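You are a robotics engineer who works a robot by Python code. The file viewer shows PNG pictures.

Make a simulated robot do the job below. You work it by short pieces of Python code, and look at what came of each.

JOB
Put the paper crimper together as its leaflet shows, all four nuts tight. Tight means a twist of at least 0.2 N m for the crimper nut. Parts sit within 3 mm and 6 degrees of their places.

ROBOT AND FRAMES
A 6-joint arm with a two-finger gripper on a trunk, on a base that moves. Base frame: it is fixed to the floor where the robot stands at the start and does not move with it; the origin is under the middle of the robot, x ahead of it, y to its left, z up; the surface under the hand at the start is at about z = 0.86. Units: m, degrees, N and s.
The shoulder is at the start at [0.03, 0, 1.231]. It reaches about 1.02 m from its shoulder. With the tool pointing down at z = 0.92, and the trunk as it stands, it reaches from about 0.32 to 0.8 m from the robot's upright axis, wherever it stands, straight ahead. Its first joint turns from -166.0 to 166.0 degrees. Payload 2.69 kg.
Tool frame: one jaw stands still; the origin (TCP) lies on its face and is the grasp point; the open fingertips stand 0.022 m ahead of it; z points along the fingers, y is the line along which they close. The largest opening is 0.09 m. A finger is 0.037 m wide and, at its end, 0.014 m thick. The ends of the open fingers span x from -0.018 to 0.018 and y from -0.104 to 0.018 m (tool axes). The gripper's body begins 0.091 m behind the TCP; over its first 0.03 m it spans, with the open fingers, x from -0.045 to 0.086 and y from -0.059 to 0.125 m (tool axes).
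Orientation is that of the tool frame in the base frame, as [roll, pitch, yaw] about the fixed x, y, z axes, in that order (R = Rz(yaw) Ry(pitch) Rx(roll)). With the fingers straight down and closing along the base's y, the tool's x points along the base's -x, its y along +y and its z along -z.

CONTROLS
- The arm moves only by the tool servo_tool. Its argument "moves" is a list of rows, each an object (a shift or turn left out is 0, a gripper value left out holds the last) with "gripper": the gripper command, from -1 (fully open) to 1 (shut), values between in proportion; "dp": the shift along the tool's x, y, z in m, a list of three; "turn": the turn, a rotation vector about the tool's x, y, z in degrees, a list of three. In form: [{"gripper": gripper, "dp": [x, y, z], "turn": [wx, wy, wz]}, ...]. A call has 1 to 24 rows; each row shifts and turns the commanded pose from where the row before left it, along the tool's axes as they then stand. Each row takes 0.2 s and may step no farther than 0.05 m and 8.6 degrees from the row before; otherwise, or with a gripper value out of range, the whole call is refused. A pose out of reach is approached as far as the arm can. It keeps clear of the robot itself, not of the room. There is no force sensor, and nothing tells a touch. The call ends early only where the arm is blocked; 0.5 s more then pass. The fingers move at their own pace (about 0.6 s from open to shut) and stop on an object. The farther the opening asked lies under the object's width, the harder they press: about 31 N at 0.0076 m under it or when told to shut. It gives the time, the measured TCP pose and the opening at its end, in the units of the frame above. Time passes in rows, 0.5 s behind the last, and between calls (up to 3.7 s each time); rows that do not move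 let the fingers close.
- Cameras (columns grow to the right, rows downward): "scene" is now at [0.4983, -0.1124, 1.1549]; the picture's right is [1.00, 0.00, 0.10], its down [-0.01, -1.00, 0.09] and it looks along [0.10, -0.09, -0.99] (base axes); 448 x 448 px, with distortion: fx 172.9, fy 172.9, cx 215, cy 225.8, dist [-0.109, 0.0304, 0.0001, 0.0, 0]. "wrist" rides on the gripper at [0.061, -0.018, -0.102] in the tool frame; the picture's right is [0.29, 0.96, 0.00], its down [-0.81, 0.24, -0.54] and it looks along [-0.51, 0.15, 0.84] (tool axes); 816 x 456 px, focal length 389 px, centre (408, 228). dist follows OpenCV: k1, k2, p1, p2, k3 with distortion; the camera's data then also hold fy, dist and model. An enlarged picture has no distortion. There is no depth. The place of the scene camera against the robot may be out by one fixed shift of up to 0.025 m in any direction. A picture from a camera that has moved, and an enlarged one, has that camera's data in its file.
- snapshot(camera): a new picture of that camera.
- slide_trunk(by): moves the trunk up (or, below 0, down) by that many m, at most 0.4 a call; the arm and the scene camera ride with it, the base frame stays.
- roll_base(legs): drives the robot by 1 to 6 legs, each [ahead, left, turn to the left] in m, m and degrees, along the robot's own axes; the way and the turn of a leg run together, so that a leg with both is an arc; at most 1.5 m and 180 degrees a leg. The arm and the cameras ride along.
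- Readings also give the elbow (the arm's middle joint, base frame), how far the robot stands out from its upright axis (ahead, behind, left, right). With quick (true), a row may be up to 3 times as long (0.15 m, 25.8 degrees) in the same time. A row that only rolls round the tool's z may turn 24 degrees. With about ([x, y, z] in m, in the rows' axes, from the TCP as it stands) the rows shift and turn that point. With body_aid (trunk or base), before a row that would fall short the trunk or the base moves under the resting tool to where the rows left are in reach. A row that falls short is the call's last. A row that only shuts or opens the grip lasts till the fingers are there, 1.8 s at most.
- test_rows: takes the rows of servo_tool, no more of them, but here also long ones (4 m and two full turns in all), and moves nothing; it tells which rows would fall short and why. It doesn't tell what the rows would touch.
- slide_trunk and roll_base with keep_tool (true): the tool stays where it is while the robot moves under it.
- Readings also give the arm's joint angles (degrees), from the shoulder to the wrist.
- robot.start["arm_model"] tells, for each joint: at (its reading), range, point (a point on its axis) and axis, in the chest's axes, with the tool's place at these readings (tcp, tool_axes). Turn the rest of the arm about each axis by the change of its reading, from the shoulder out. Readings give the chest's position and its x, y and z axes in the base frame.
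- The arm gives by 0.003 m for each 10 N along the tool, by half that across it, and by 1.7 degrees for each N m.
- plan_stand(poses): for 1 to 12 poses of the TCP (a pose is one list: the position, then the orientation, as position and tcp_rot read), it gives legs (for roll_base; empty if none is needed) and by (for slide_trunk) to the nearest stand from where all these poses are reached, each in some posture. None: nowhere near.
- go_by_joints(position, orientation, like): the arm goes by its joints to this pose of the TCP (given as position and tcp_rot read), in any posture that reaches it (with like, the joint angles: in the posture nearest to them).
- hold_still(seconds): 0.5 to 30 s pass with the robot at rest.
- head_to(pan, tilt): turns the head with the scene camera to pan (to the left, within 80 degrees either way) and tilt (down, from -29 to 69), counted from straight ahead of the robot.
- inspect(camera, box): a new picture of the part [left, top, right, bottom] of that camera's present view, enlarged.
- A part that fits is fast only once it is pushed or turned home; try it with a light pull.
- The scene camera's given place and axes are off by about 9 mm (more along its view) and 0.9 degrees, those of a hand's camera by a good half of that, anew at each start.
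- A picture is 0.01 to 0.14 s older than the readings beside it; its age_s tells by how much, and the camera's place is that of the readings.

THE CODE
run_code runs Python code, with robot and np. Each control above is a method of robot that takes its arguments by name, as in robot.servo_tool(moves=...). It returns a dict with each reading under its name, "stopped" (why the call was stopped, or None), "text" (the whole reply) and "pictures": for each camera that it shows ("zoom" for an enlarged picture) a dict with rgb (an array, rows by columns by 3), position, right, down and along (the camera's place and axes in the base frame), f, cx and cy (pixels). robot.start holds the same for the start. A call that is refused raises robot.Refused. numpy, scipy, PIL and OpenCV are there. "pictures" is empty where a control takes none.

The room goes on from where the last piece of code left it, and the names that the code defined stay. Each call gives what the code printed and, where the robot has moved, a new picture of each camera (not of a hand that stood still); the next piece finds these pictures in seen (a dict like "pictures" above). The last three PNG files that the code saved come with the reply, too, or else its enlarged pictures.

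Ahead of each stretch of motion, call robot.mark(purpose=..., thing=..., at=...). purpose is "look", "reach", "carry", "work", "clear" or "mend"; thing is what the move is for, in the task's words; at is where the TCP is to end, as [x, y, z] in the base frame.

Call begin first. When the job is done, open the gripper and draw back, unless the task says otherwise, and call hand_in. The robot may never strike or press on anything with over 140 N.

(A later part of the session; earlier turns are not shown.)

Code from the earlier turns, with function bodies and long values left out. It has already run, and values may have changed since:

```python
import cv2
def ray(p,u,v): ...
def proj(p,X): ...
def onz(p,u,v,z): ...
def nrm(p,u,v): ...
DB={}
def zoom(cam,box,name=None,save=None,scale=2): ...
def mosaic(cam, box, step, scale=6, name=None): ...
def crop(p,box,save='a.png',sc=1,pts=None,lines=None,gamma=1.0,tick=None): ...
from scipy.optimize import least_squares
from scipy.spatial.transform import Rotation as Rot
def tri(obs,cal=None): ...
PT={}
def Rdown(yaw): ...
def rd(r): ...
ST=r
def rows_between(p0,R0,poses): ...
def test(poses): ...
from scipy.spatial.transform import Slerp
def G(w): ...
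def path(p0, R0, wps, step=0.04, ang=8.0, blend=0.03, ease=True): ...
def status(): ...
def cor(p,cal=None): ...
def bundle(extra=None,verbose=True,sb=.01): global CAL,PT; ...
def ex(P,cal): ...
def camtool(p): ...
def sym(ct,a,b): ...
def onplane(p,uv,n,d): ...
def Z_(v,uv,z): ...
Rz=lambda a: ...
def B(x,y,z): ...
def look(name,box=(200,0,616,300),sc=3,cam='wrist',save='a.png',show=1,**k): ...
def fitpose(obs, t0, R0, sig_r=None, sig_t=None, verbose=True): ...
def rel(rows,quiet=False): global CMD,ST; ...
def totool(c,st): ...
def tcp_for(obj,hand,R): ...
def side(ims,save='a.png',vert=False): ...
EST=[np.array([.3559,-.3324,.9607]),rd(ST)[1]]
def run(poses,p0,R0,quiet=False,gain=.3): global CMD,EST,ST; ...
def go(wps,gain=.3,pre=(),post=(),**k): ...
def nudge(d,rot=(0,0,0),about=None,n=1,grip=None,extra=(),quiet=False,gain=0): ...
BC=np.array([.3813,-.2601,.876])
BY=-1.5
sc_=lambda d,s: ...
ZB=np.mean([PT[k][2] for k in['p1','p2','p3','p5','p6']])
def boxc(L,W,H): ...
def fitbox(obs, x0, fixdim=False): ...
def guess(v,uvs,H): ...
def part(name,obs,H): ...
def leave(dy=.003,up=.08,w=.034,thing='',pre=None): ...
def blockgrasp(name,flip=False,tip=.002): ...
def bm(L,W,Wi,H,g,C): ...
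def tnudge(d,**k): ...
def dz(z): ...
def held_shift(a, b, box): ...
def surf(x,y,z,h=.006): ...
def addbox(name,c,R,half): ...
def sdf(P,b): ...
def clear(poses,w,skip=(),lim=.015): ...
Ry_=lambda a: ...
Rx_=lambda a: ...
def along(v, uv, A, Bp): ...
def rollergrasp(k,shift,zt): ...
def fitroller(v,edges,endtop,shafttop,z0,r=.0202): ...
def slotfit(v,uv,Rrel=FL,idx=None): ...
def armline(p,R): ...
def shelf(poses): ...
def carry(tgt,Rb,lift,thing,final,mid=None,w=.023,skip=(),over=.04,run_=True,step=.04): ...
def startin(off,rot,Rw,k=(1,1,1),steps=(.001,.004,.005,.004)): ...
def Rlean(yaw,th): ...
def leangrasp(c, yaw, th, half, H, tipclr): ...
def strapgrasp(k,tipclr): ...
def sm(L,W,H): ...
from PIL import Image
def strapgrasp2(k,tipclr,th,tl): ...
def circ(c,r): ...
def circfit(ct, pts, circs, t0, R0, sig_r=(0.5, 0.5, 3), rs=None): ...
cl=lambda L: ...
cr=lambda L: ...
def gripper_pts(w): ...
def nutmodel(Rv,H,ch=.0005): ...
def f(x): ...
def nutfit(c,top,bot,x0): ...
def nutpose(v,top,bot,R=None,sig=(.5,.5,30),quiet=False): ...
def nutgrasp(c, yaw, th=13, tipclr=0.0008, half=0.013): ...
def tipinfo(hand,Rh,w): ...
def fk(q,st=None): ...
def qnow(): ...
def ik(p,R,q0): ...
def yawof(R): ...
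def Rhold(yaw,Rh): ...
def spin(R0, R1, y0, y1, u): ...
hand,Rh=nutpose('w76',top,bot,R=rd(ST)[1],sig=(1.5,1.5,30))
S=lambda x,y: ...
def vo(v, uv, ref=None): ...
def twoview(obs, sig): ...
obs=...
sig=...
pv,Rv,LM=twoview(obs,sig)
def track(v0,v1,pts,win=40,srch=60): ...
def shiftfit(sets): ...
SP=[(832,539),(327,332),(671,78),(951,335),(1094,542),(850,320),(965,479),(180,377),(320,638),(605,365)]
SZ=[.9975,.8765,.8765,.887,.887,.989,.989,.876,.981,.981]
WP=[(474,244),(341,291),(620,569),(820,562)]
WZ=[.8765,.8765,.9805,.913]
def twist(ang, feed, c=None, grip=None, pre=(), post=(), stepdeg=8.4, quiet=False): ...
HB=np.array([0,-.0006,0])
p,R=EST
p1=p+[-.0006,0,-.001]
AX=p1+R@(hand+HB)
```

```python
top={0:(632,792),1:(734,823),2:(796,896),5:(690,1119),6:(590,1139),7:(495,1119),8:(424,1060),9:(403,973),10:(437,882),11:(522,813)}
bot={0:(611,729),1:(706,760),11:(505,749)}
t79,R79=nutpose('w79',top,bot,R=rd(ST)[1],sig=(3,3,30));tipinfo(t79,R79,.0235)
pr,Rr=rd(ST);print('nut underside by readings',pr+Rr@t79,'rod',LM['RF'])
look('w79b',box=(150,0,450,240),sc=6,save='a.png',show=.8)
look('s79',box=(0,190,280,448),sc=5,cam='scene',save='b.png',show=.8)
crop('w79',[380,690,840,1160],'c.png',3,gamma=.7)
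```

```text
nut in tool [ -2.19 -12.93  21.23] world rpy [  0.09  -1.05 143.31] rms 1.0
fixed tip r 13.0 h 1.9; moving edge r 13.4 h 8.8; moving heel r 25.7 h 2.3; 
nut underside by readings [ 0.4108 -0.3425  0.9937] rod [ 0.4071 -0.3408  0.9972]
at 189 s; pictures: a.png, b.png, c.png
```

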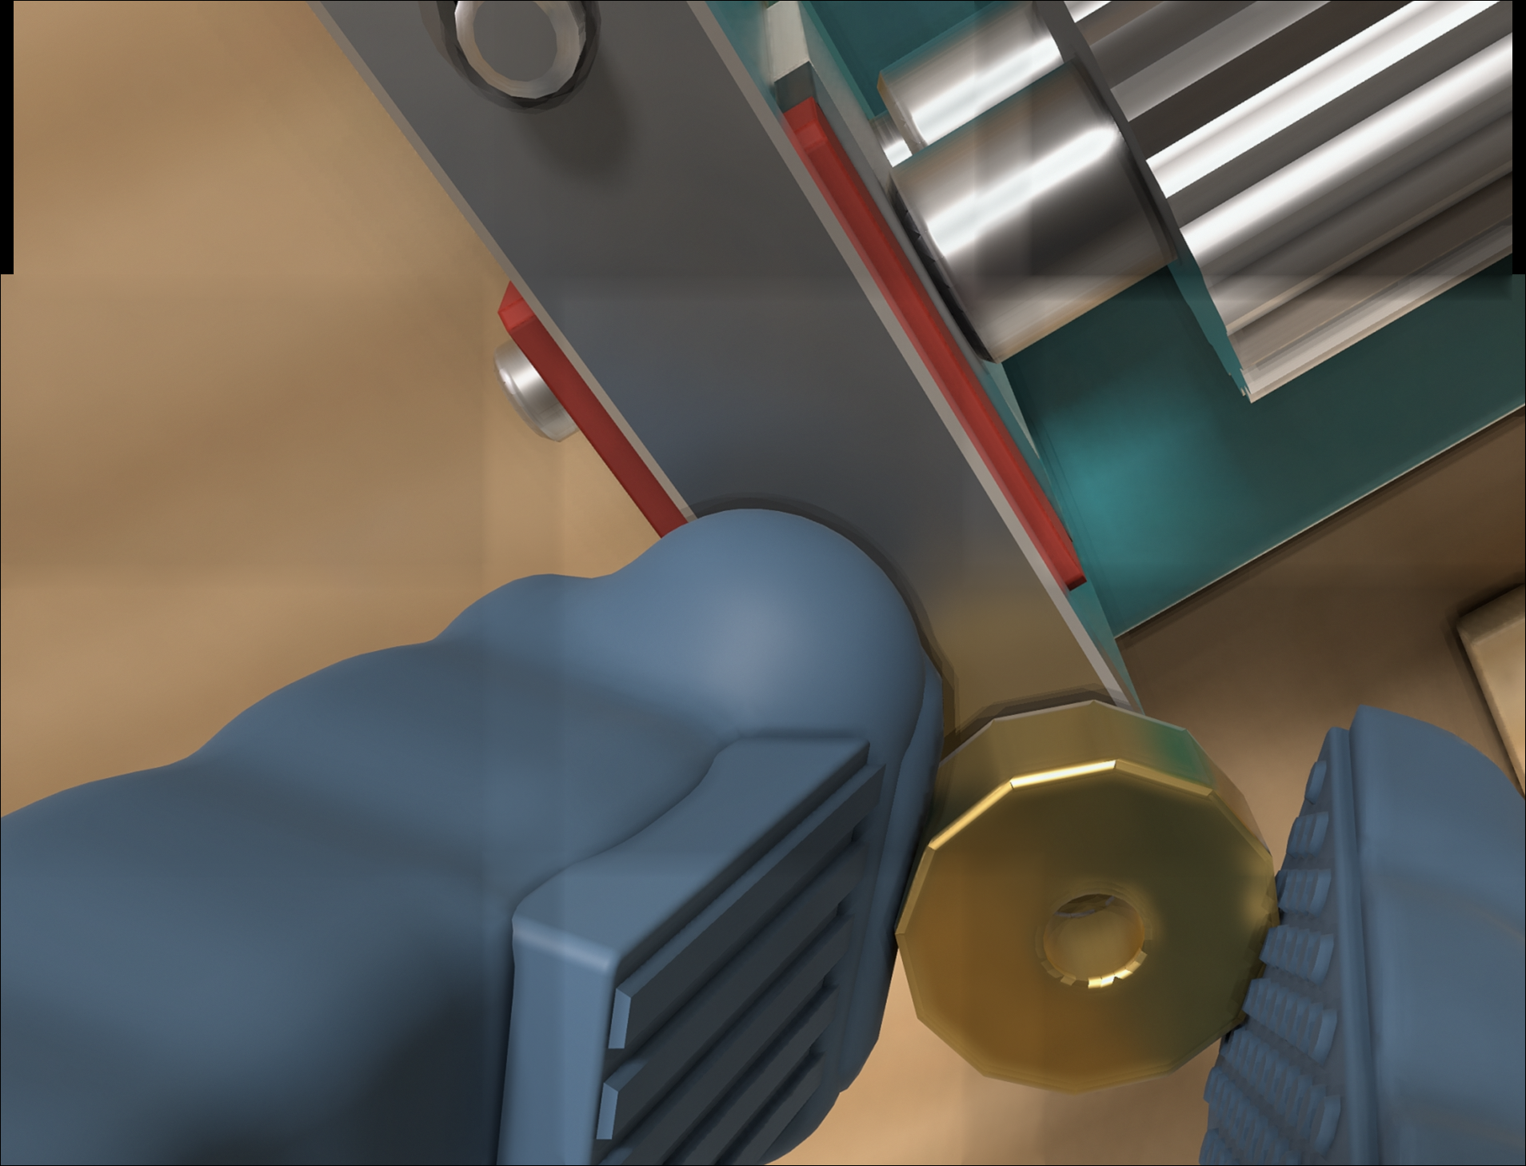

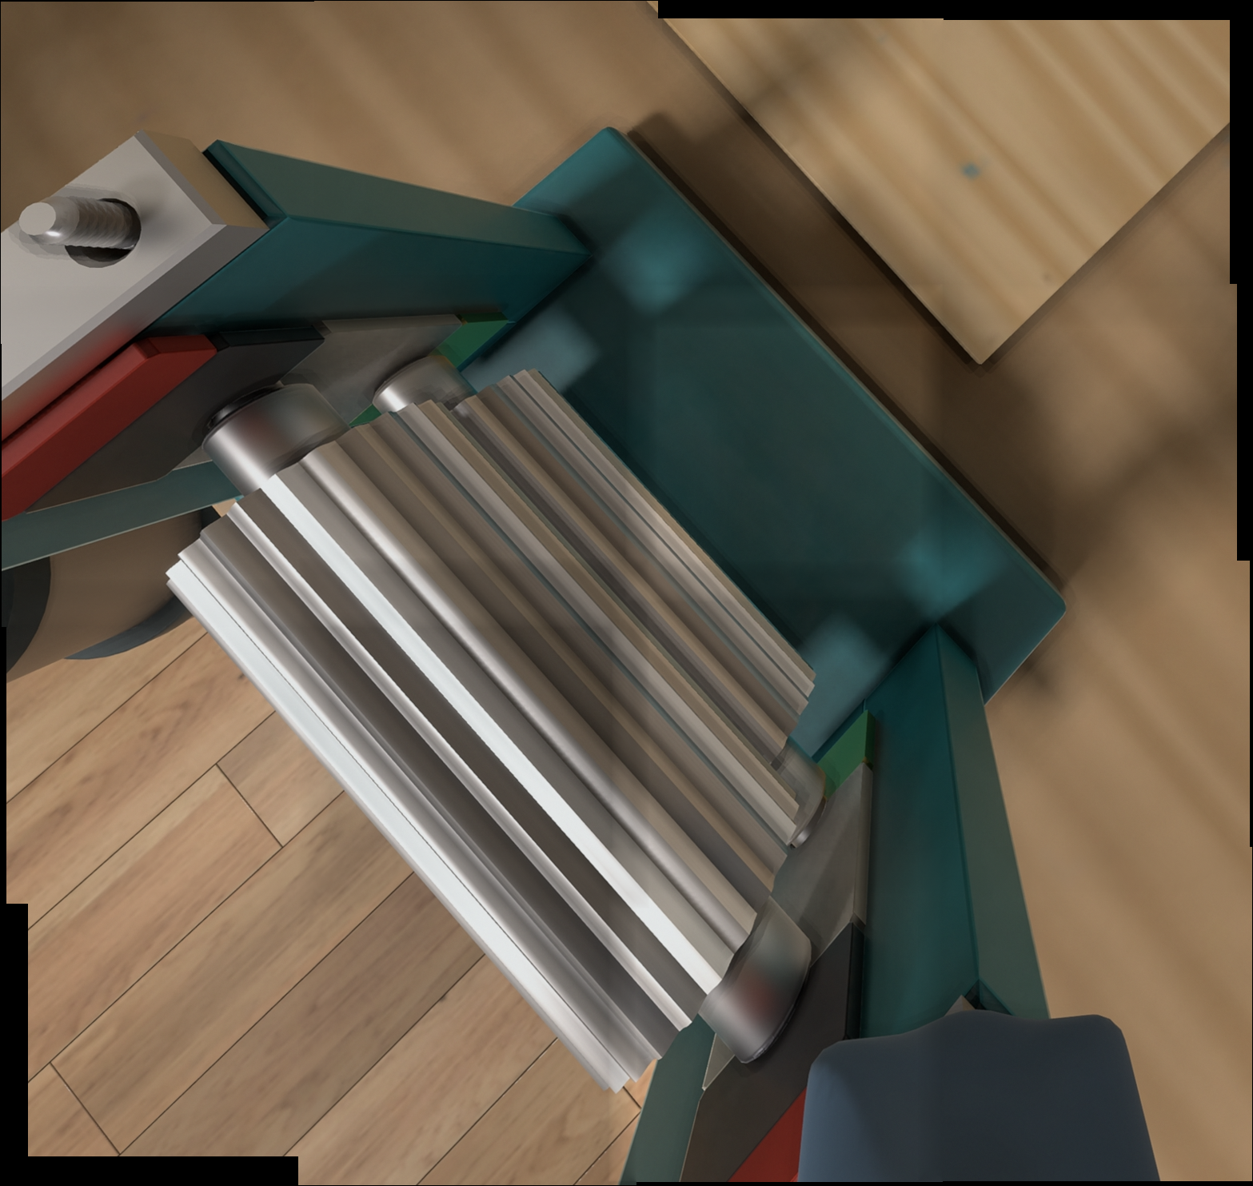

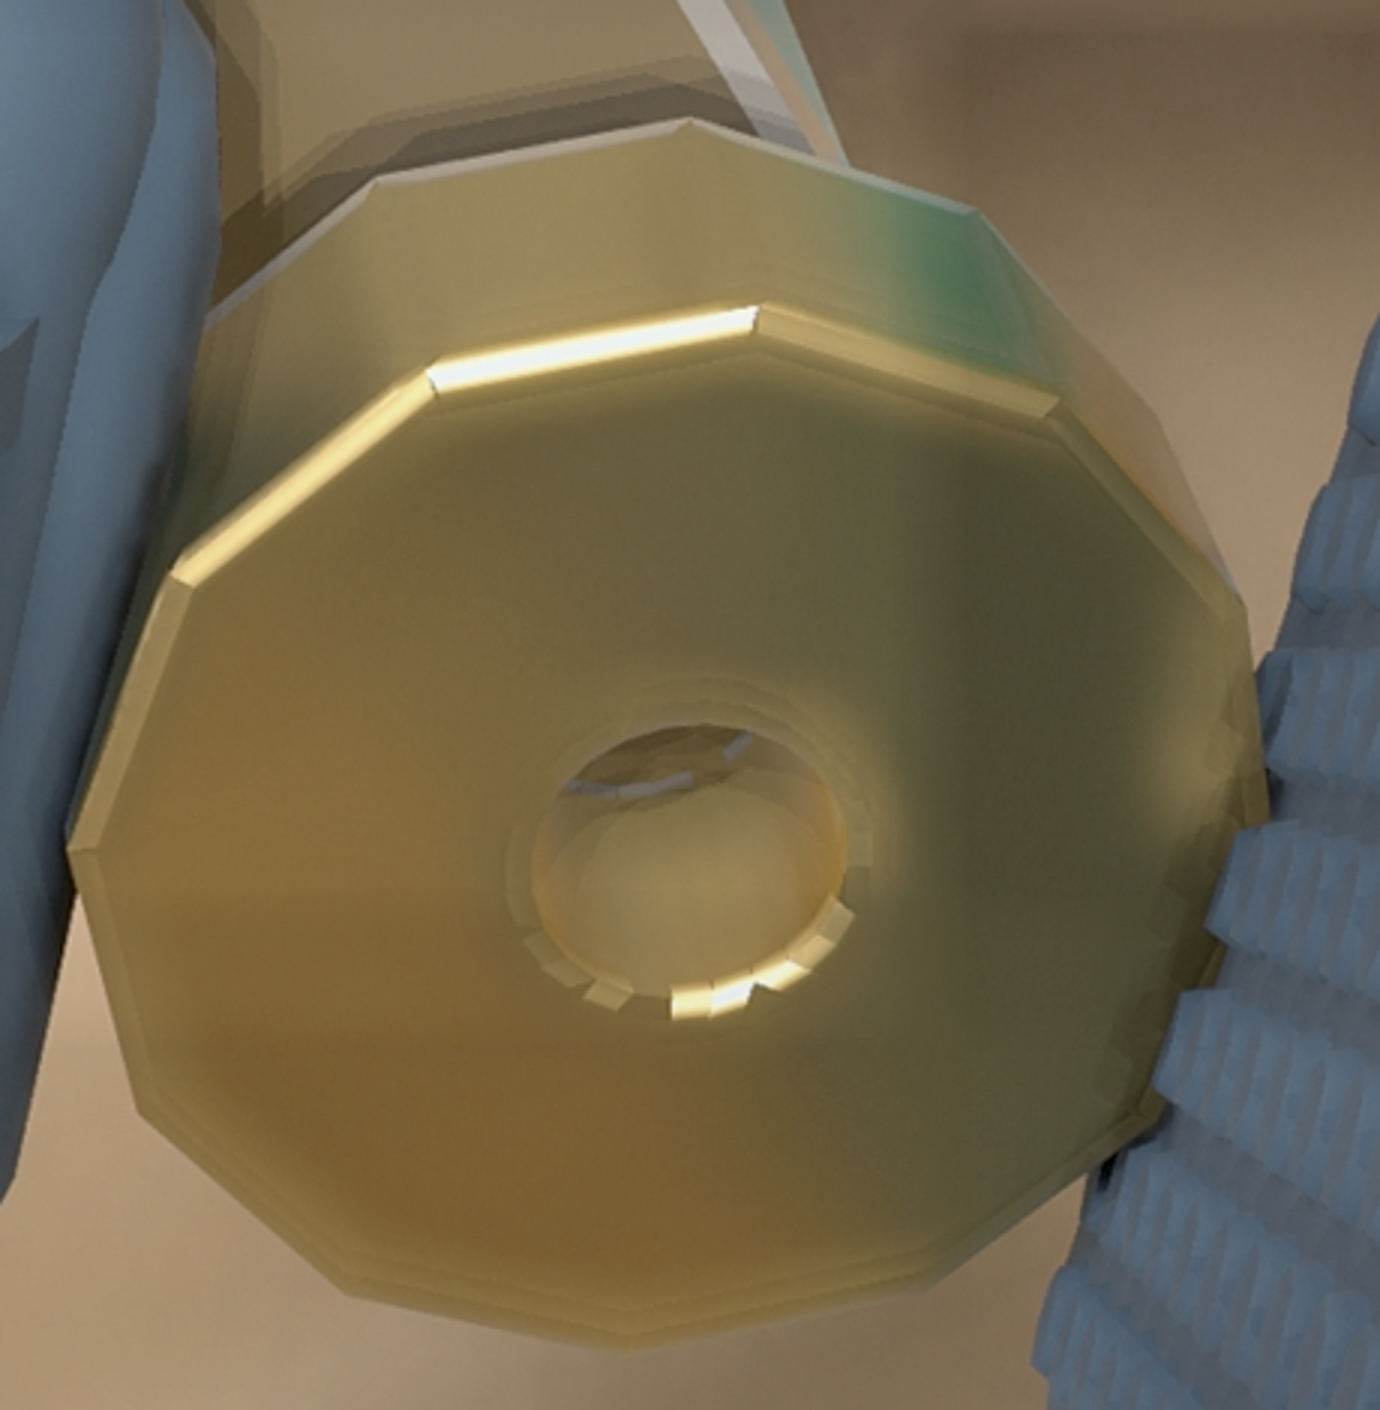

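```python
ims=[crop('w75',[470,510,650,690],None,2.5,gamma=.6)]+[crop(v,[535,860,685,1010],None,3,gamma=.6) for v in('w76','w77')]
ims2=[crop('w78',[535,860,685,1010],None,3,gamma=.6),crop('w79',[535,900,685,1050],None,3,gamma=.6),crop('w72',[405,590,585,770],None,2.5,gamma=.6)]
side(ims,'a.png');A=Image.open('a.png').copy();side(ims2,'a.png');Bm=Image.open('a.png').copy();side([A,Bm],'a.png',vert=True)
c=cor('s79')
for n,uv_,z in(('plate far left',(610,126),.876),('plate far right',(1068,607),.876),('board corner',(980,363),ZB),('LF tip',(38,219),.9975),('footLF inner',(591,254),.876),('footRF inner',(937,622),.876)):
    P=onz(c,uv_[0]/.8,uv_[1]/.8,z);print(n,P,np.round(Rz(-BY)@(P-BC)*1e3,1))
print({k:np.round(v,4) for k,v in PT.items() if 'b' in k.lower()})
```

```text
plate far left [ 0.4534 -0.1639  0.876 ] [69.5 98.   0. ]
plate far right [ 0.4482 -0.3611  0.876 ] [ 69.5 -99.2   0. ]
board corner [ 0.4806 -0.2957  0.8706] [100.2 -33.   -5.4]
LF tip [ 0.4124 -0.1813  0.9975] [ 29.1  79.6 121.5]
footLF inner [ 0.4235 -0.189   0.876 ] [40.3 72.1  0. ]
footRF inner [ 0.4198 -0.3356  0.876 ] [ 40.5 -74.4   0. ]
{'bFL': array([0.838 , 0.1442, 0.8707]), 'bFR': array([ 0.8185, -0.3138,  0.8704]), 'bNL': array([0.5052, 0.1619, 0.8702]), 'bNR': array([ 0.4804, -0.2951,  0.8704]), 'fAb': array([ 0.5175, -0.2428,  0.8719]), 'fBf': array([0.6684, 0.0132, 0.9752]), 'fBn': array([ 0.6342, -0.0332,  0.9752]), 'sBf': array([ 0.7377, -0.2957,  0.8787]), 'sBn': array([ 0.6798, -0.2936,  0.8786])}
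at 189 s; pictures: a.png
```

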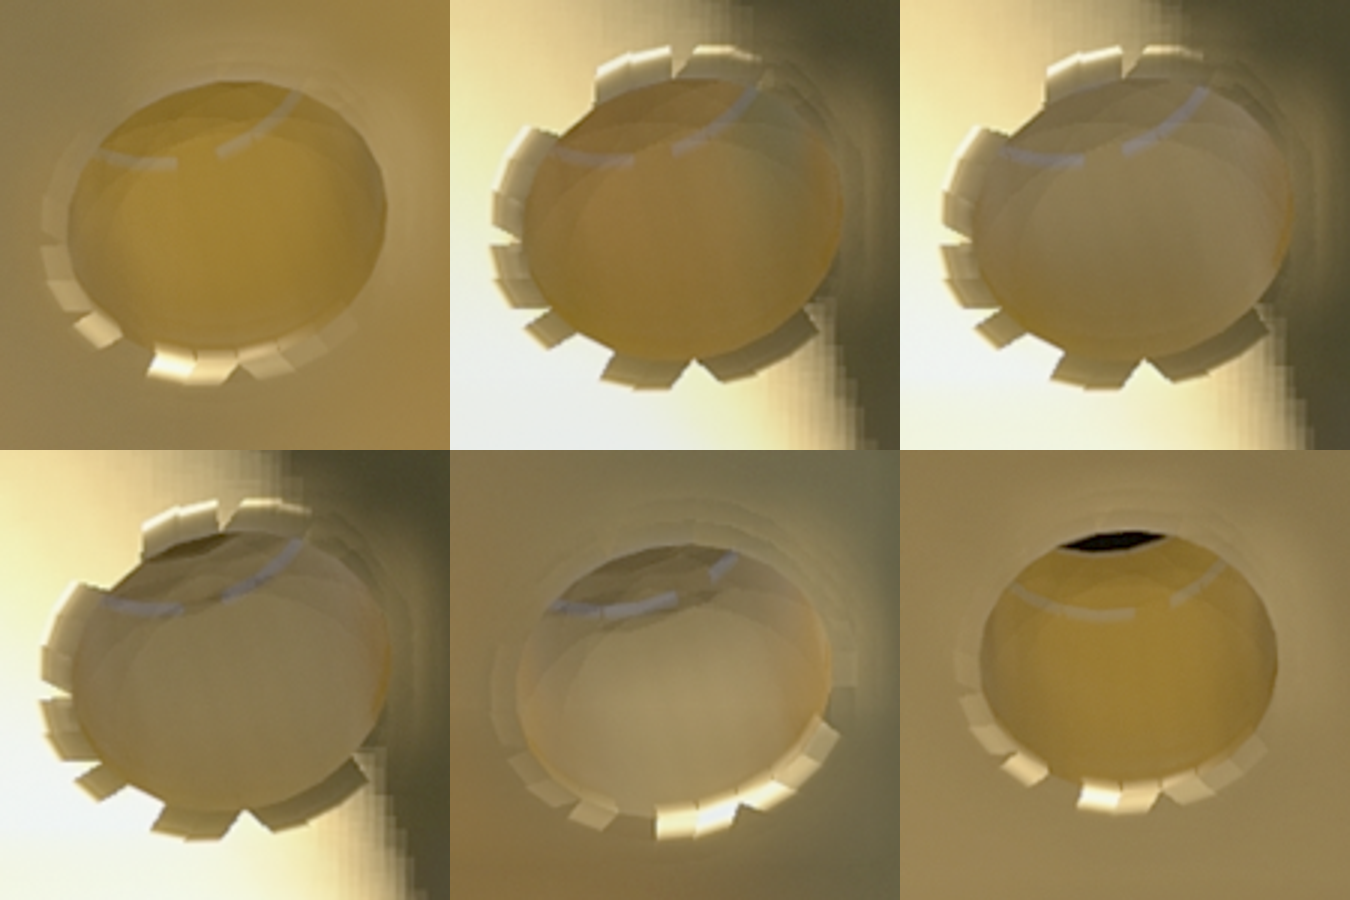

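```python
def boreview(v,t,Rn,es=(.002,.003,.005),sc=5,gamma=.6,half=70):
    ct=camtool(DB[v]);c=proj(ct,t+Rn@[0,0,.01])[0];box=[c[0]-half,c[1]-half-20,c[0]+half,c[1]+half-20]
    L=[proj(ct,circ([0,0,e],.002)@Rn.T+t) for e in es]+[proj(ct,circ([0,0,.0095],.0033)@Rn.T+t)]
    return crop(v,box,None,sc,gamma=gamma),crop(v,box,None,sc,lines=L,gamma=gamma)
top={0:(596,746),1:(708,758),2:(786,820),5:(721,1066),6:(628,1100),7:(529,1093),8:(448,1046),9:(406,963),10:(420,866),11:(491,786)}
bot={0:(574,684),1:(678,698),11:(471,722)}
t78,R78=nutpose('w78',top,bot,R=rd(DB['w78']['st'])[1],sig=(3,3,30))
a1,a2=boreview('w78',t78,R78);b1,b2=boreview('w79',t79,R79)
side([a1,a2],'a.png');A=Image.open('a.png').copy();side([b1,b2],'a.png');Bm=Image.open('a.png').copy();side([A,Bm],'a.png',vert=True)
# strap against the nut in w79
ct=camtool(DB['w79b']);Rr=rd(ST)[1];up=Rr.T@[0,0,1];k=1/.8
for h in(0,.002,.004,.006,.008):
    d=up@t79-h-.0008
    E1=[onplane(ct,(x*k,y*k),up,d) for x,y in((306,0),(688,520))];E2=[onplane(ct,(x*k,y*k),up,d) for x,y in((706,0),(1130,700))]
    u=(E1[1]-E1[0]);u/=np.linalg.norm(u);n=np.cross(up,u)
    RN=onplane(ct,(520*k,25*k),up,d+.0085);Hn=onplane(ct,(525*k,40*k),up,d+.0008)
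    print(h,'width',np.round([(e-E1[0])@n*1e3 for e in E2],2),'nut across',np.round((t79-E1[0])@n*1e3,2),'RN across',np.round((RN-E1[0])@n*1e3,2),'RN to nut',np.round((t79-RN)@u*1e3,2))
```

```text
nut in tool [  0.83 -13.63  21.14] world rpy [  0.87  -0.67 -16.46] rms 1.0
0 width [17.73 17.75] nut across 8.07 RN across 9.88 RN to nut 60.55
0.002 width [18.02 18.05] nut across 8.53 RN across 10.02 RN to nut 60.44
0.004 width [18.32 18.35] nut across 8.98 RN across 10.16 RN to nut 60.33
0.006 width [18.61 18.64] nut across 9.43 RN across 10.31 RN to nut 60.23
0.008 width [18.91 18.94] nut across 9.88 RN across 10.45 RN to nut 60.12
at 189 s; pictures: a.png
```

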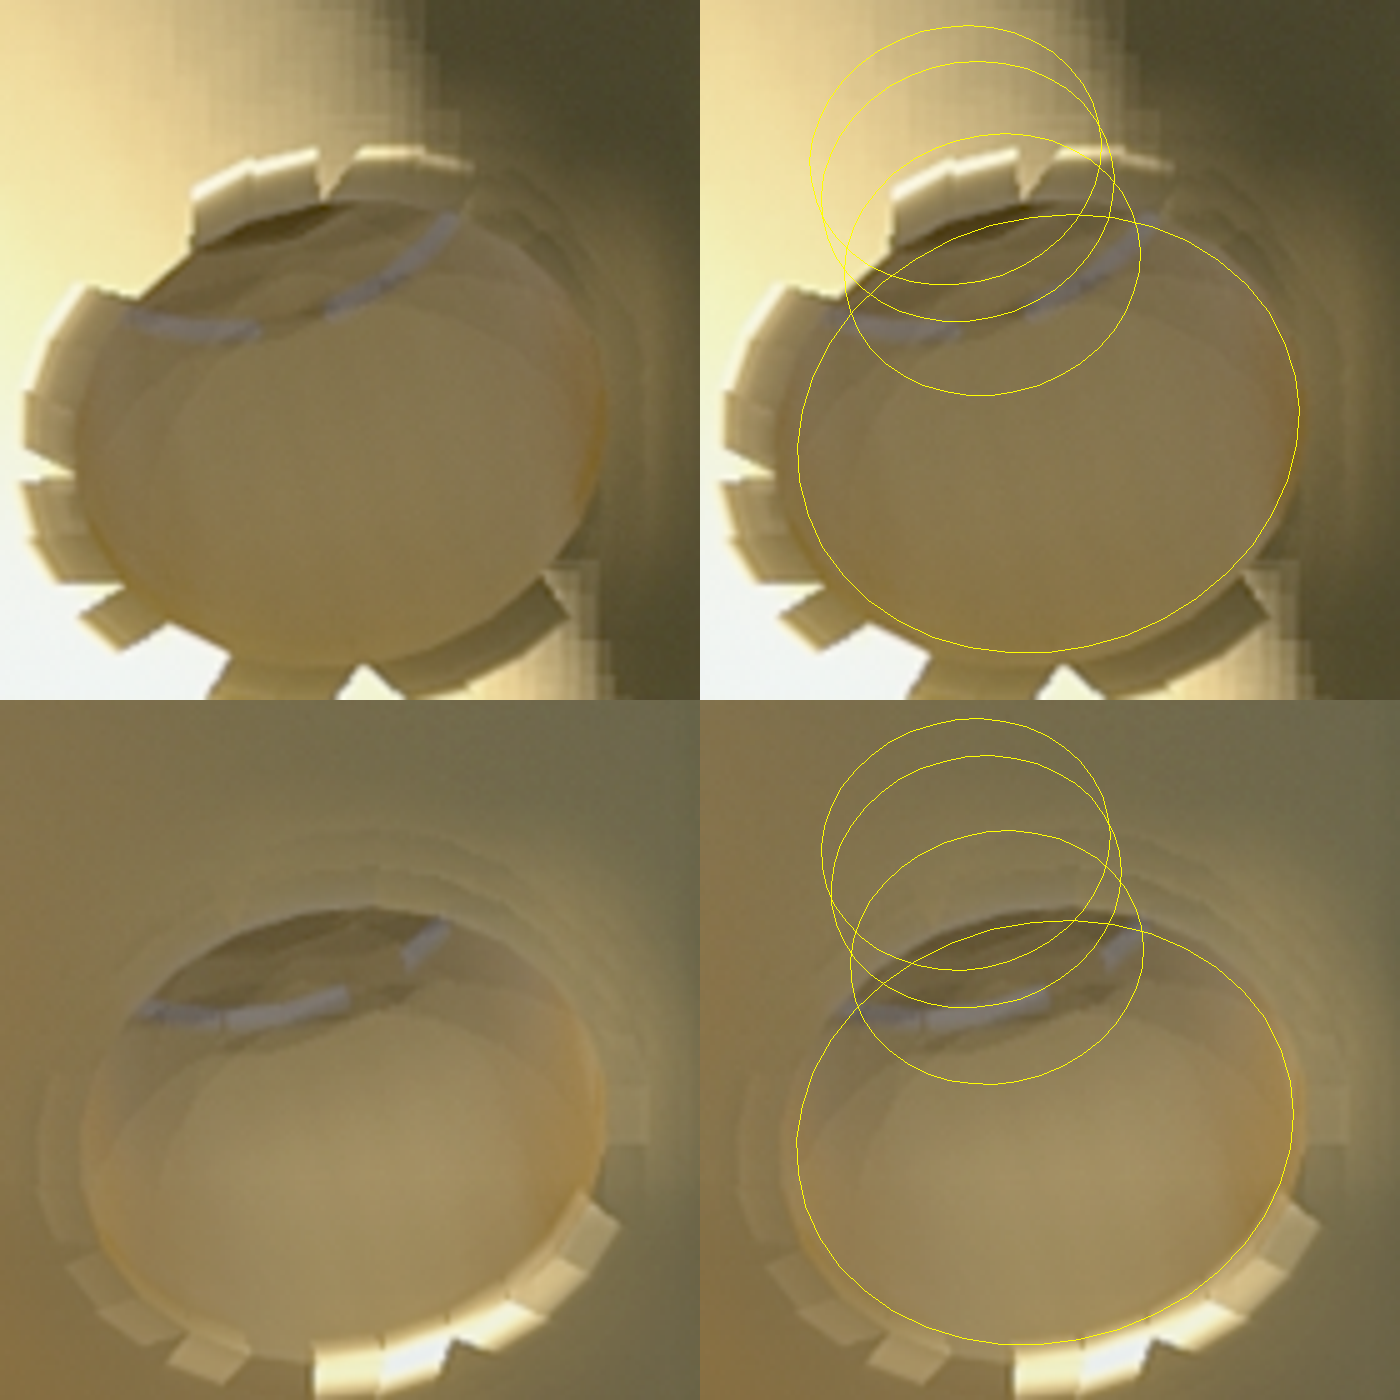

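```python
NT,NB=nutmodel(.0130,.0099,.00052)
P76=({0:(600,744),1:(711,759),2:(788,821),5:(720,1069),6:(626,1101),7:(527,1093),8:(447,1043),9:(406,960),10:(421,863),11:(493,783)},{0:(579,683),1:(681,698),11:(476,719)})
P79=({0:(632,792),1:(734,823),2:(796,896),5:(690,1119),6:(590,1139),7:(495,1119),8:(424,1060),9:(403,973),10:(437,882),11:(522,813)},{0:(611,729),1:(706,760),11:(505,749)})
P72=({0:(445,465),1:(571,474),2:(670,537),3:(719,632),4:(710,732),5:(643,816),6:(543,860),7:(430,859),8:(329,809),9:(271,721),10:(272,615),11:(334,520)},{0:(437,402),1:(557,409),2:(654,470),11:(332,452),10:(272,544)})
for v,P in(('w72',P72),('w76',P76),('w78',(top,bot)),('w79',P79)):
    pr,Rr=rd(DB[v]['st']);t,Rn=nutpose(v,*P,R=Rr,sig=(1,1,30));print('   ',v,'head underside',pr+Rr@t)
t79,R79=t,Rn
print('by command',EST[0]+EST[1]@t79)
ct=camtool(DB['w79b']);up=Rr.T@[0,0,1]
for h in(.005,.006,.007):
    d=up@t79-h-.0008
    E1=[onplane(ct,(x*k,y*k),up,d) for x,y in((306,0),(688,520))];E2=[onplane(ct,(x*k,y*k),up,d) for x,y in((706,0),(1130,700))]
    u=(E1[1]-E1[0]);u/=np.linalg.norm(u);n=np.cross(up,u);RN=onplane(ct,(520*k,28*k),up,d+.0085)
    print(h,'width',np.round([(e-E1[0])@n*1e3 for e in E2],2),'nut across',np.round((t79-E1[0])@n*1e3,2),'RN to nut',np.round((t79-RN)@u*1e3,2))
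```

```text
nut in tool [ -2.92 -22.18  28.49] world rpy [  -0.11   -0.35 -141.16] rms 0.9
    w72 head underside [ 0.6526 -0.2198  0.8742]
nut in tool [  2.8  -13.59  17.12] world rpy [  0.2   -0.22 -17.11] rms 0.7
    w76 head underside [ 0.4107 -0.3408  1.0357]
nut in tool [  2.67 -13.68  17.32] world rpy [  0.68  -0.41 -16.45] rms 0.9
    w78 head underside [ 0.4079 -0.341   0.9977]
nut in tool [ -0.27 -13.01  17.41] world rpy [ -0.04  -0.78 143.28] rms 1.0
    w79 head underside [ 0.4087 -0.3418  0.9973]
by command [ 0.4078 -0.3409  0.9949]
0.005 width [17.92 17.95] nut across 8.98 RN to nut 58.27
0.006 width [18.07 18.1 ] nut across 9.21 RN to nut 58.21
0.007 width [18.22 18.25] nut across 9.43 RN to nut 58.16
at 189 s; pictures: none, as the robot has not moved
```

```python
p,R=EST
p1=p+[.0003,-.0003,.0012];AX=p1+R@t79;print(AX)
twist(-133,.0004,AX,pre=[(p1,R)])
m=look('w80',box=(250,0,520,270),sc=5,save='a.png',show=1)
```

```text
[ 0.4081 -0.3412  0.9961]
t 192.7 p [ 0.4075 -0.3481  1.0159] rot [165.5, 0.1, 1.6] open 0.0235 J [37.6, 32.3, 0.0, 117.6, -29.3, 23.5, 167.0]
  err mm [-1.2  1.4  0.1] deg [-0.23 -0.03 -0.44]
at 193 s; pictures: scene, wrist, a.png
```

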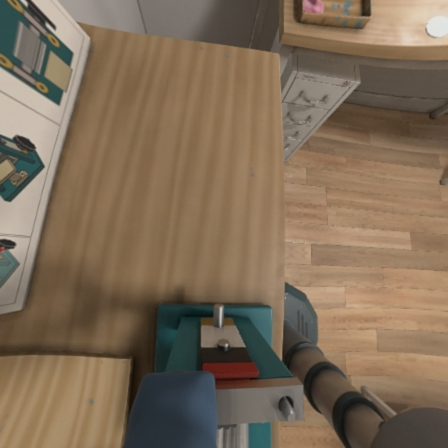

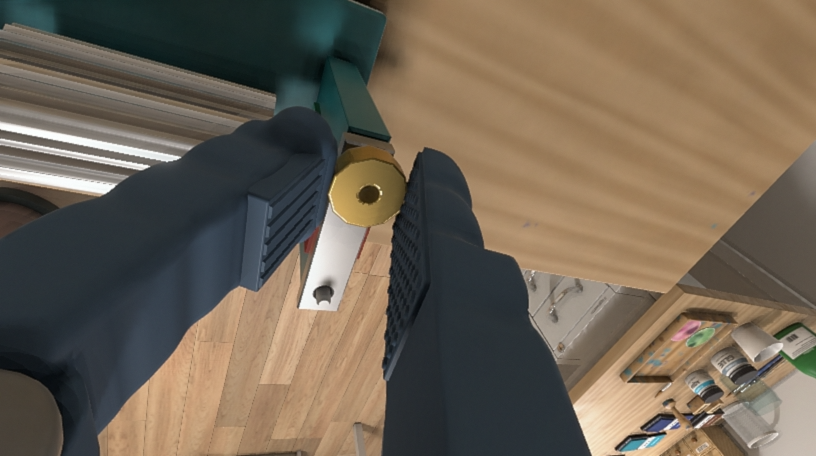

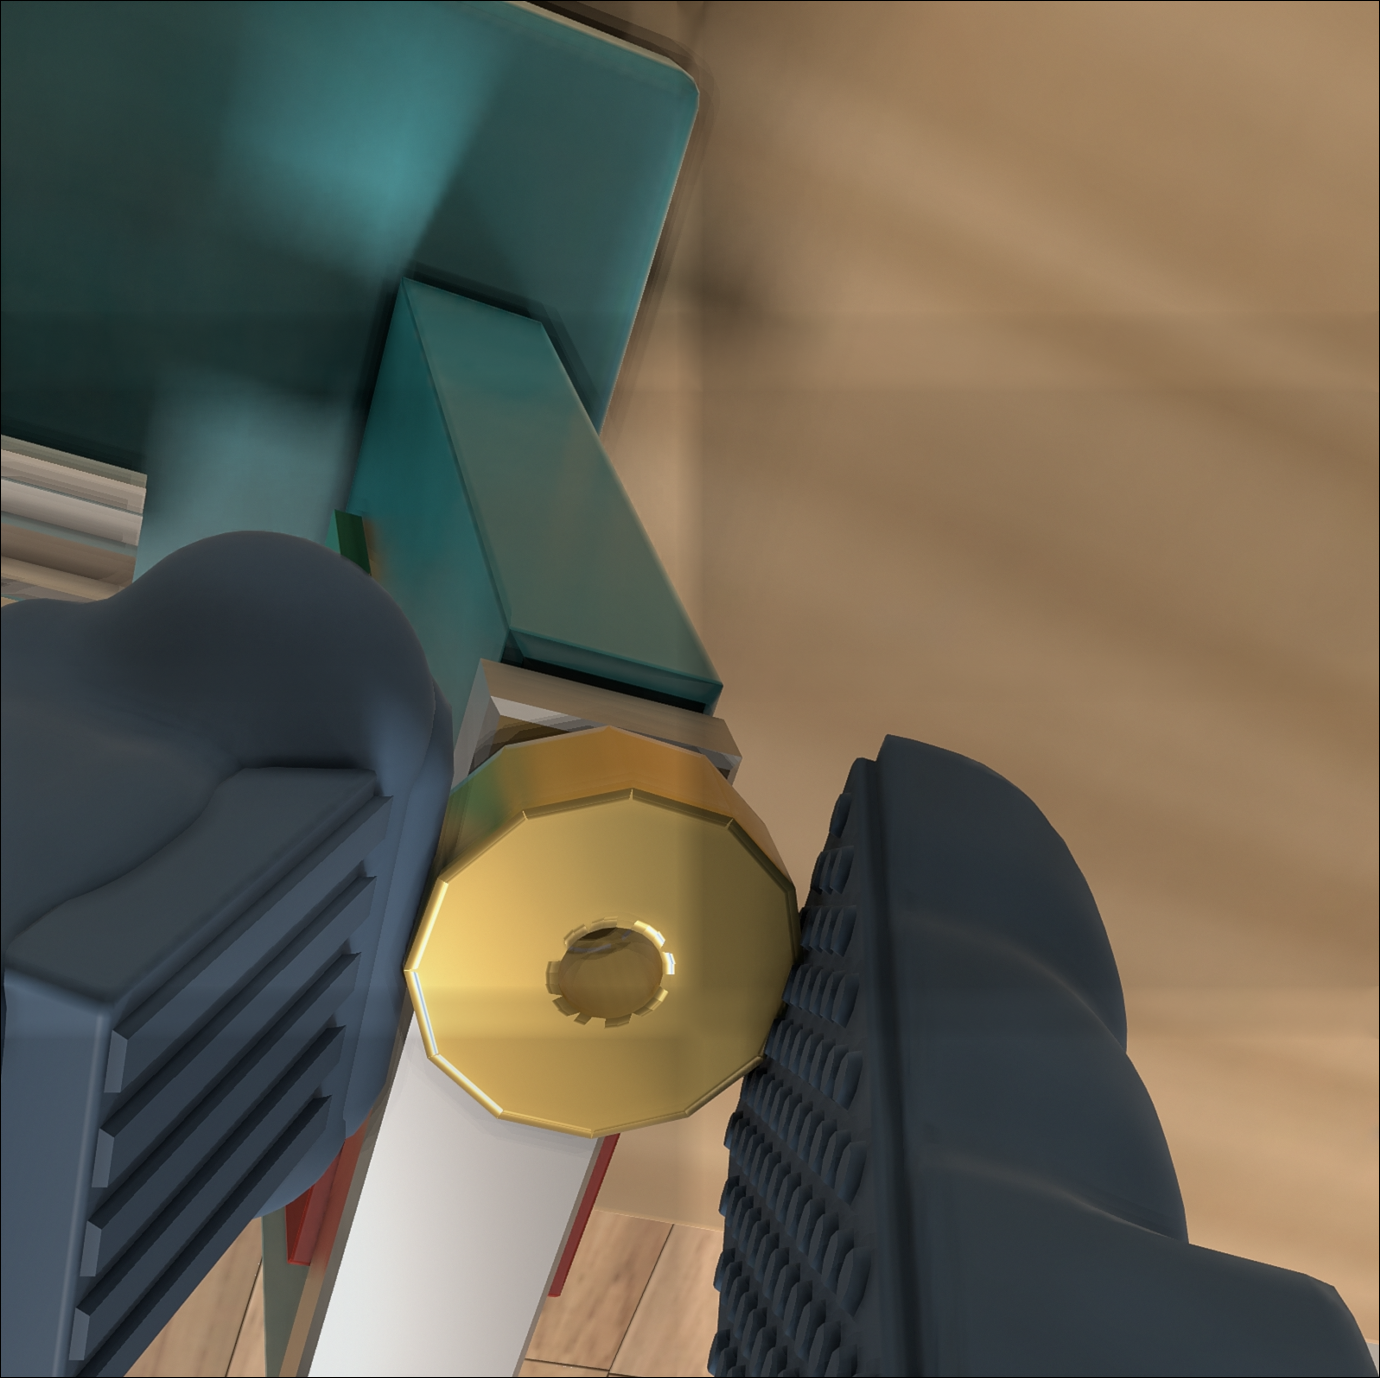

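```python
P80=({0:(632,789),1:(733,819),2:(796,893),4:(765,1057),5:(690,1117),6:(593,1138),7:(496,1118),8:(426,1059),9:(404,971),10:(440,880),11:(523,811)},{0:(609,726),1:(706,757),11:(504,748)})
pr,Rr=rd(ST);t80,R80=nutpose('w80',*P80,R=Rr,sig=(1,1,30));print(pr+Rr@t80)
a1,a2=boreview('w80',t80,R80,es=(.001,.002,.003));b1,b2=boreview('w78',*nutpose('w78',top,bot,R=rd(DB['w78']['st'])[1],sig=(1,1,30)),es=(.001,.002,.003))
side([a1,a2],'a.png');A=Image.open('a.png').copy();side([b1,b2],'a.png');Bm=Image.open('a.png').copy();side([A,Bm],'a.png',vert=True)
look('w80b',box=(270,120,430,330),sc=6,save='b.png',show=1)
```

```text
nut in tool [ -0.3  -13.08  17.68] world rpy [ 0.14 -0.51  9.91] rms 1.2
[ 0.4069 -0.3399  0.9955]
nut in tool [  2.67 -13.68  17.32] world rpy [  0.68  -0.41 -16.45] rms 0.9
at 193 s; pictures: a.png, b.png
```

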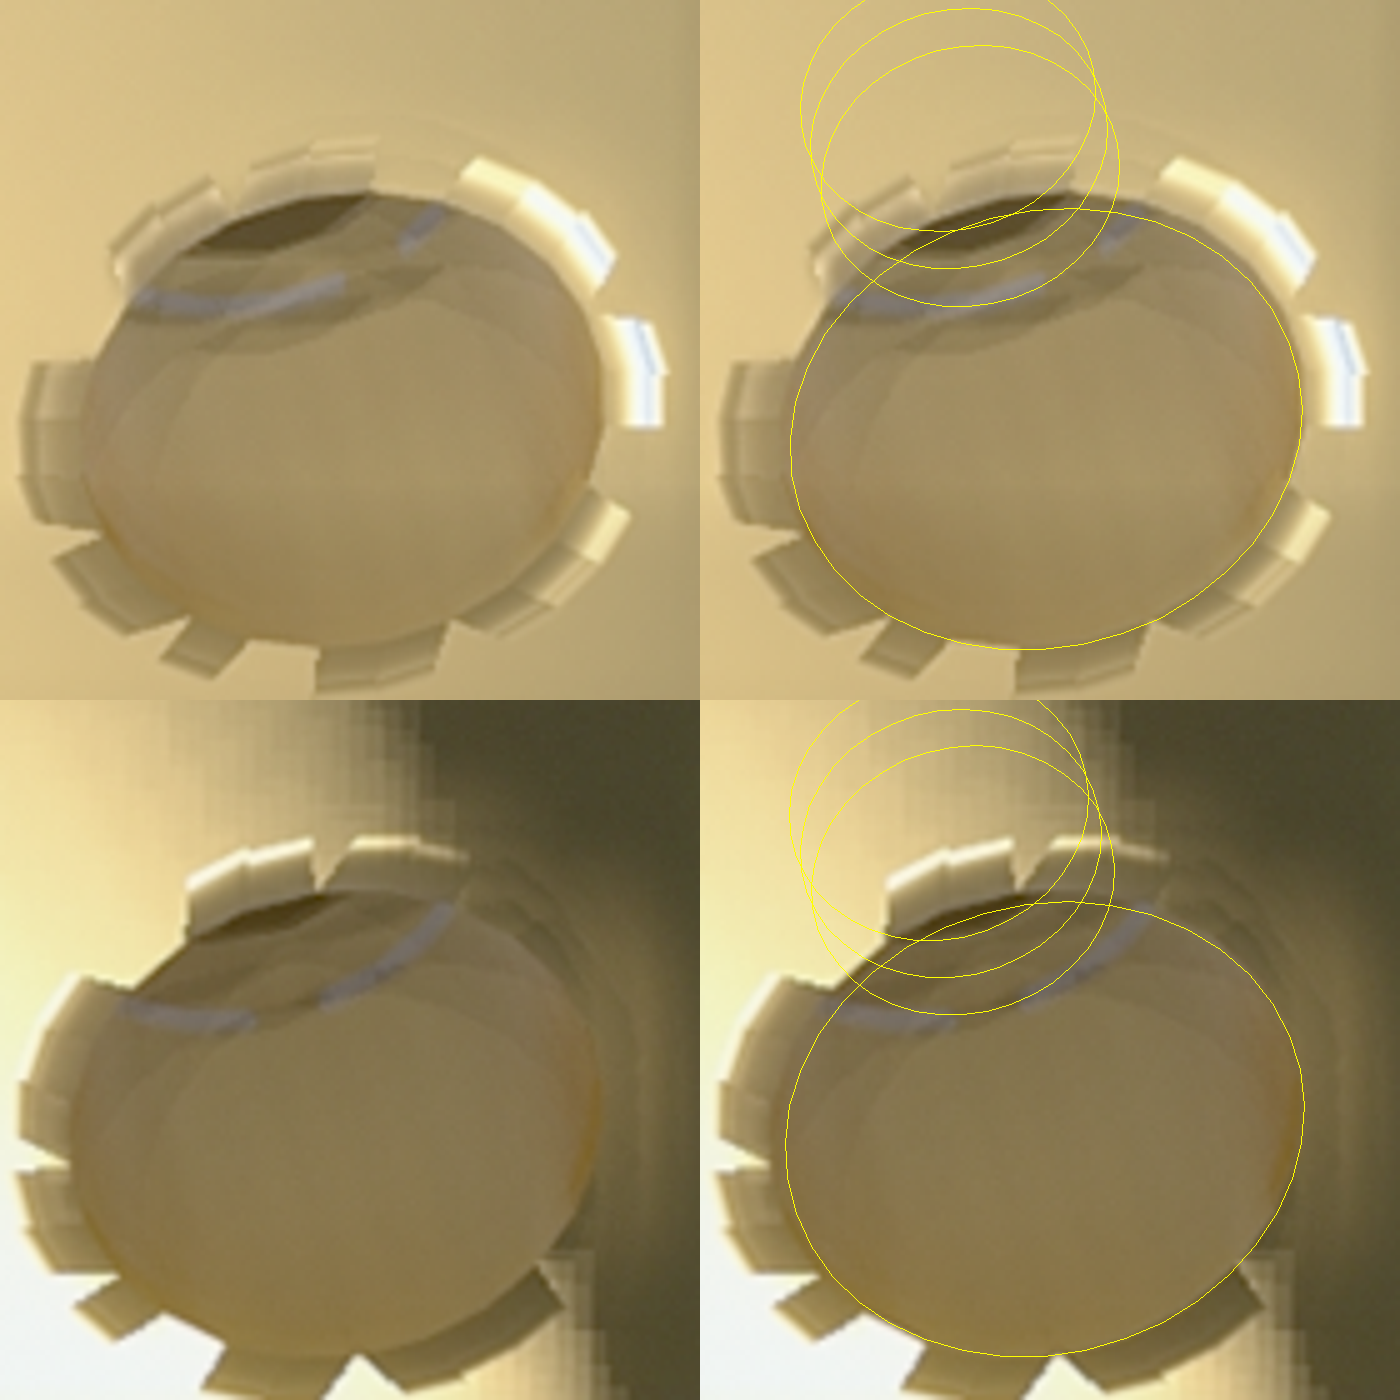

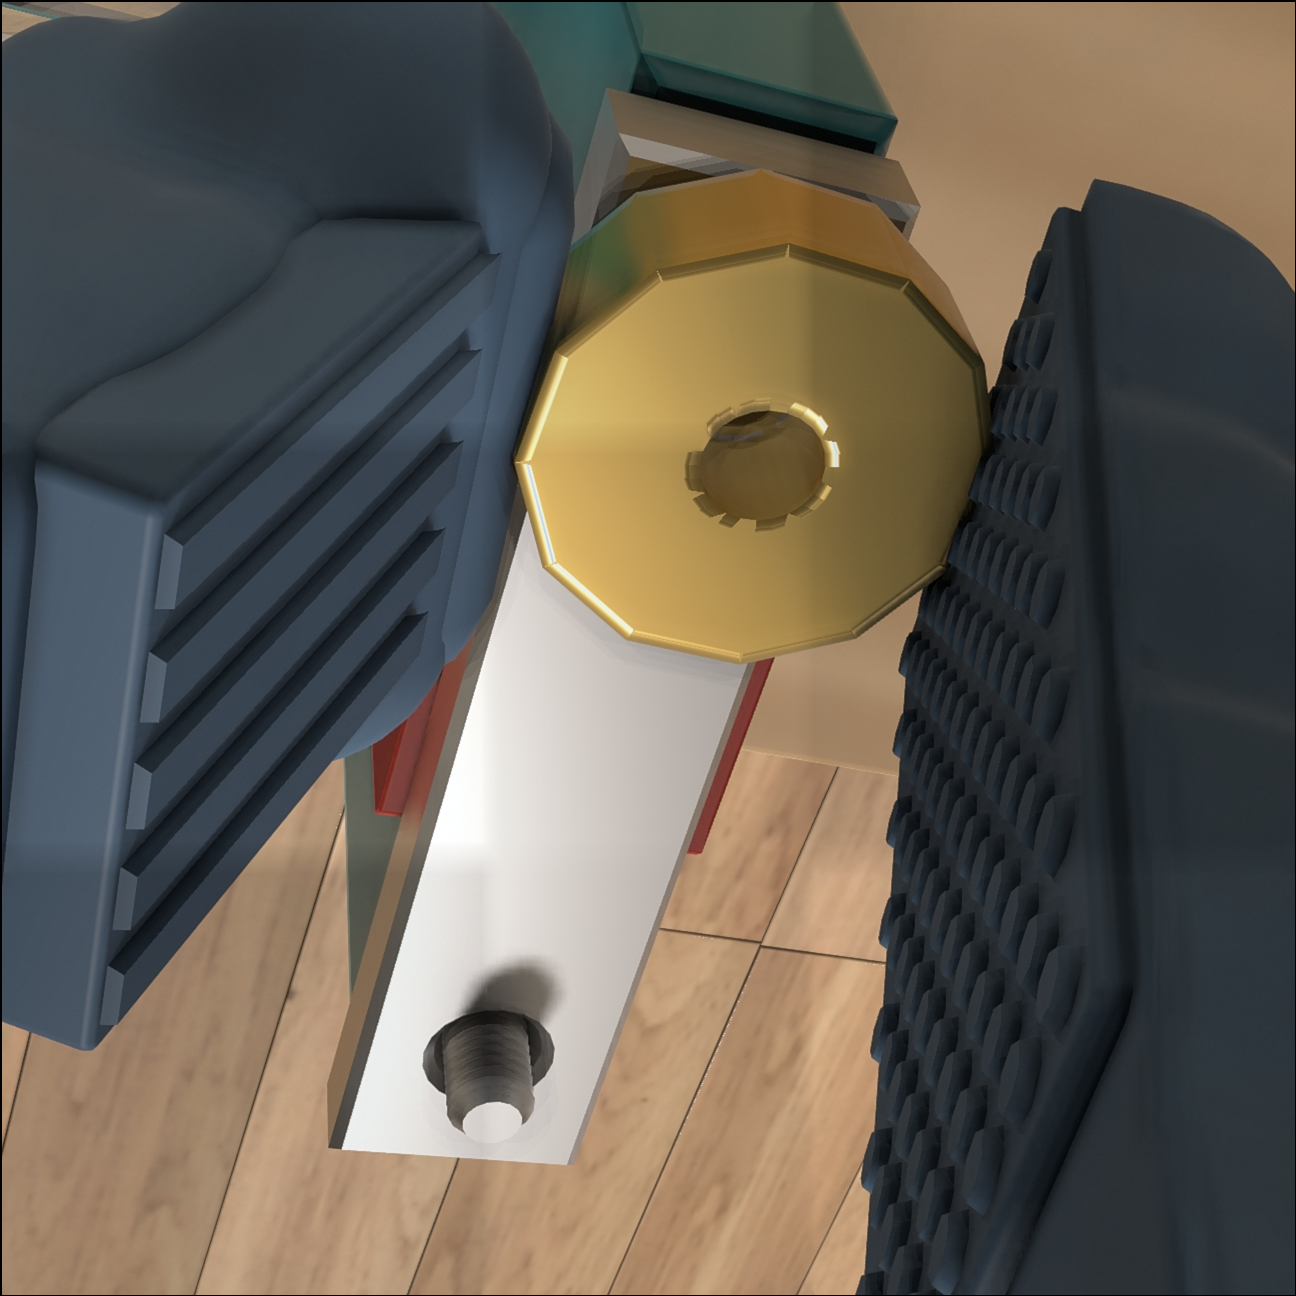

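```python
_rb0=rows_between
def rows_between(p0,R0,poses):
    rows=_rb0(p0,R0,poses)
    for r in rows:
        for k_ in('dp','turn'):
            if k_ in r: r[k_]=[0.0 if abs(v)<(1e-6 if k_=='dp' else 1e-4) else v for v in r[k_]]
    return rows
def nutgrip(c,yaw,th=12,drop=.0023,half=.012,pad=.001):
    # c: centre of the head's underside; the fixed tip is drop under it
    R=Rlean(yaw,th);t=np.radians(th)
    edge=np.array(c)+Rz(yaw)@[0,half,.0099]
    ze=.0225-(drop+.0099+pad*np.sin(t))/np.cos(t)
    return edge-R@[0,pad,ze],R
def regrip_poses(c,y0,y1,w=.031,ask=.0202,**k):
    p,R=EST;hy=Rz(y0)[:,1];g,Rg=nutgrip(c,y1,**k);h2=Rz(y1)[:,1]
    top_=p+hy*.002+[0,0,.021]
    ps=[(p,R,G(w)),(p+hy*.002+[0,0,.008],R),(top_,R)]
    q=Rot.from_matrix(R.T@Rg).as_quat();tw=np.degrees(2*np.arctan2(q[2],q[3]));tw=tw+360*np.round((-(y1-y0)-tw)/360)
    n=int(np.ceil(abs(tw)/23.8))
    for i in range(1,n+1): ps.append((top_,R@Rz(tw*i/n)))
    R1=ps[-1][1];sl=Slerp([0,1],Rot.from_matrix([R1,Rg]));a_=np.degrees(Rot.from_matrix(R1.T@Rg).magnitude())
    m=g+h2*.003+[0,0,.013]
    if a_>8.5: ps.append(((top_+m)/2+[0,0,.002],sl(.6).as_matrix()))
    ps+=[(m,Rg),(g+h2*.003+[0,0,.001],Rg),(g+h2*.0003,Rg),(g+h2*.0003,Rg,G(ask))]
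    return ps
p,R=EST;YAW=yawof(R);print(YAW)
YAW=YAW-360 if YAW>0 else YAW
cN=p+R@t80;print(cN,pr+Rr@t80)
cN=(cN*2+pr+Rr@t80)/3
ps=regrip_poses(cN,YAW,YAW+315)
print(len(ps),ps[-1][1].T@(cN-ps[-1][0]))
addbox('nutRF',cN+[0,0,.005],np.eye(3),(.0105,.0105,.005));addbox('strapR',B(-.001,-.08,.110),Rz(BY),(.04,.009,.004))
print(clear(ps[1:-2],.031,skip=('bench','board'),lim=.012));print(test(ps))
```

```text
-177.9245915539899
[ 0.4081 -0.3412  0.9955] [ 0.4069 -0.3399  0.9955]
22 [-0.     -0.0131  0.0169]
nutRF-fixed -0.1@18; nutRF-moving 1.3@18; strapR-fixed 4.2@18; strapR-moving 9.1@18; rodRF-moving 11.6@18; rodRF-fixed 11.6@18
every row is in reach
at 193 s; pictures: scene, wrist
```

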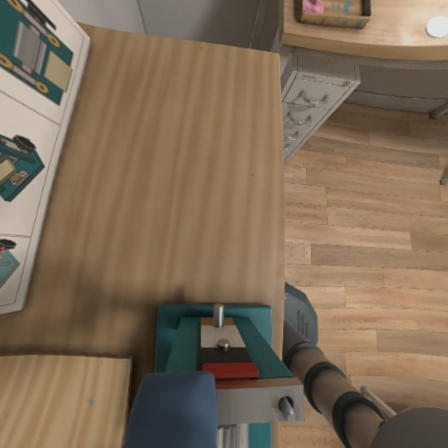

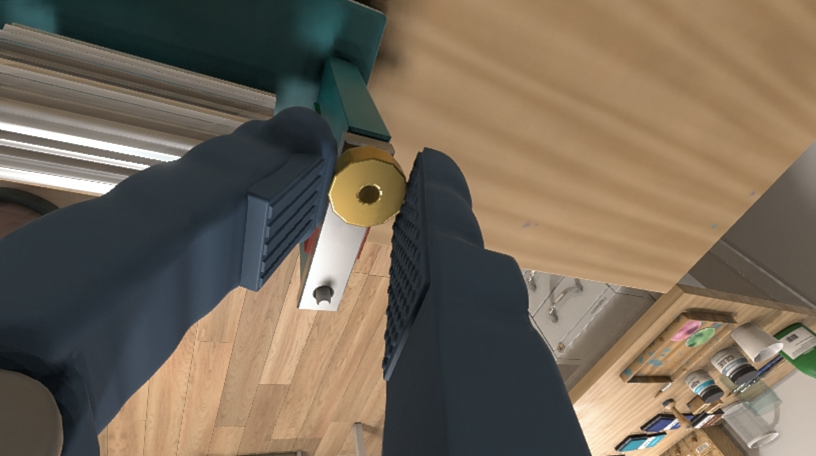

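```python
robot.mark(purpose='work',thing='first nut',at=ps[-1][0].tolist())
run(ps,*EST,gain=0);YAW+=315
m=look('w81',box=(250,0,520,270),sc=5,save='a.png',show=1)
```

```text
t 198.3 p [ 0.4008 -0.3476  1.0163] rot [168.1, 0.0, -43.1] open 0.0235 J [37.6, 35.2, 0.0, 111.2, -20.3, 36.2, -157.8]
  err mm [-0.6 -0.   1.5] deg [ 0.07 -0.07 -0.18]
at 198 s; pictures: scene, wrist, a.png
```

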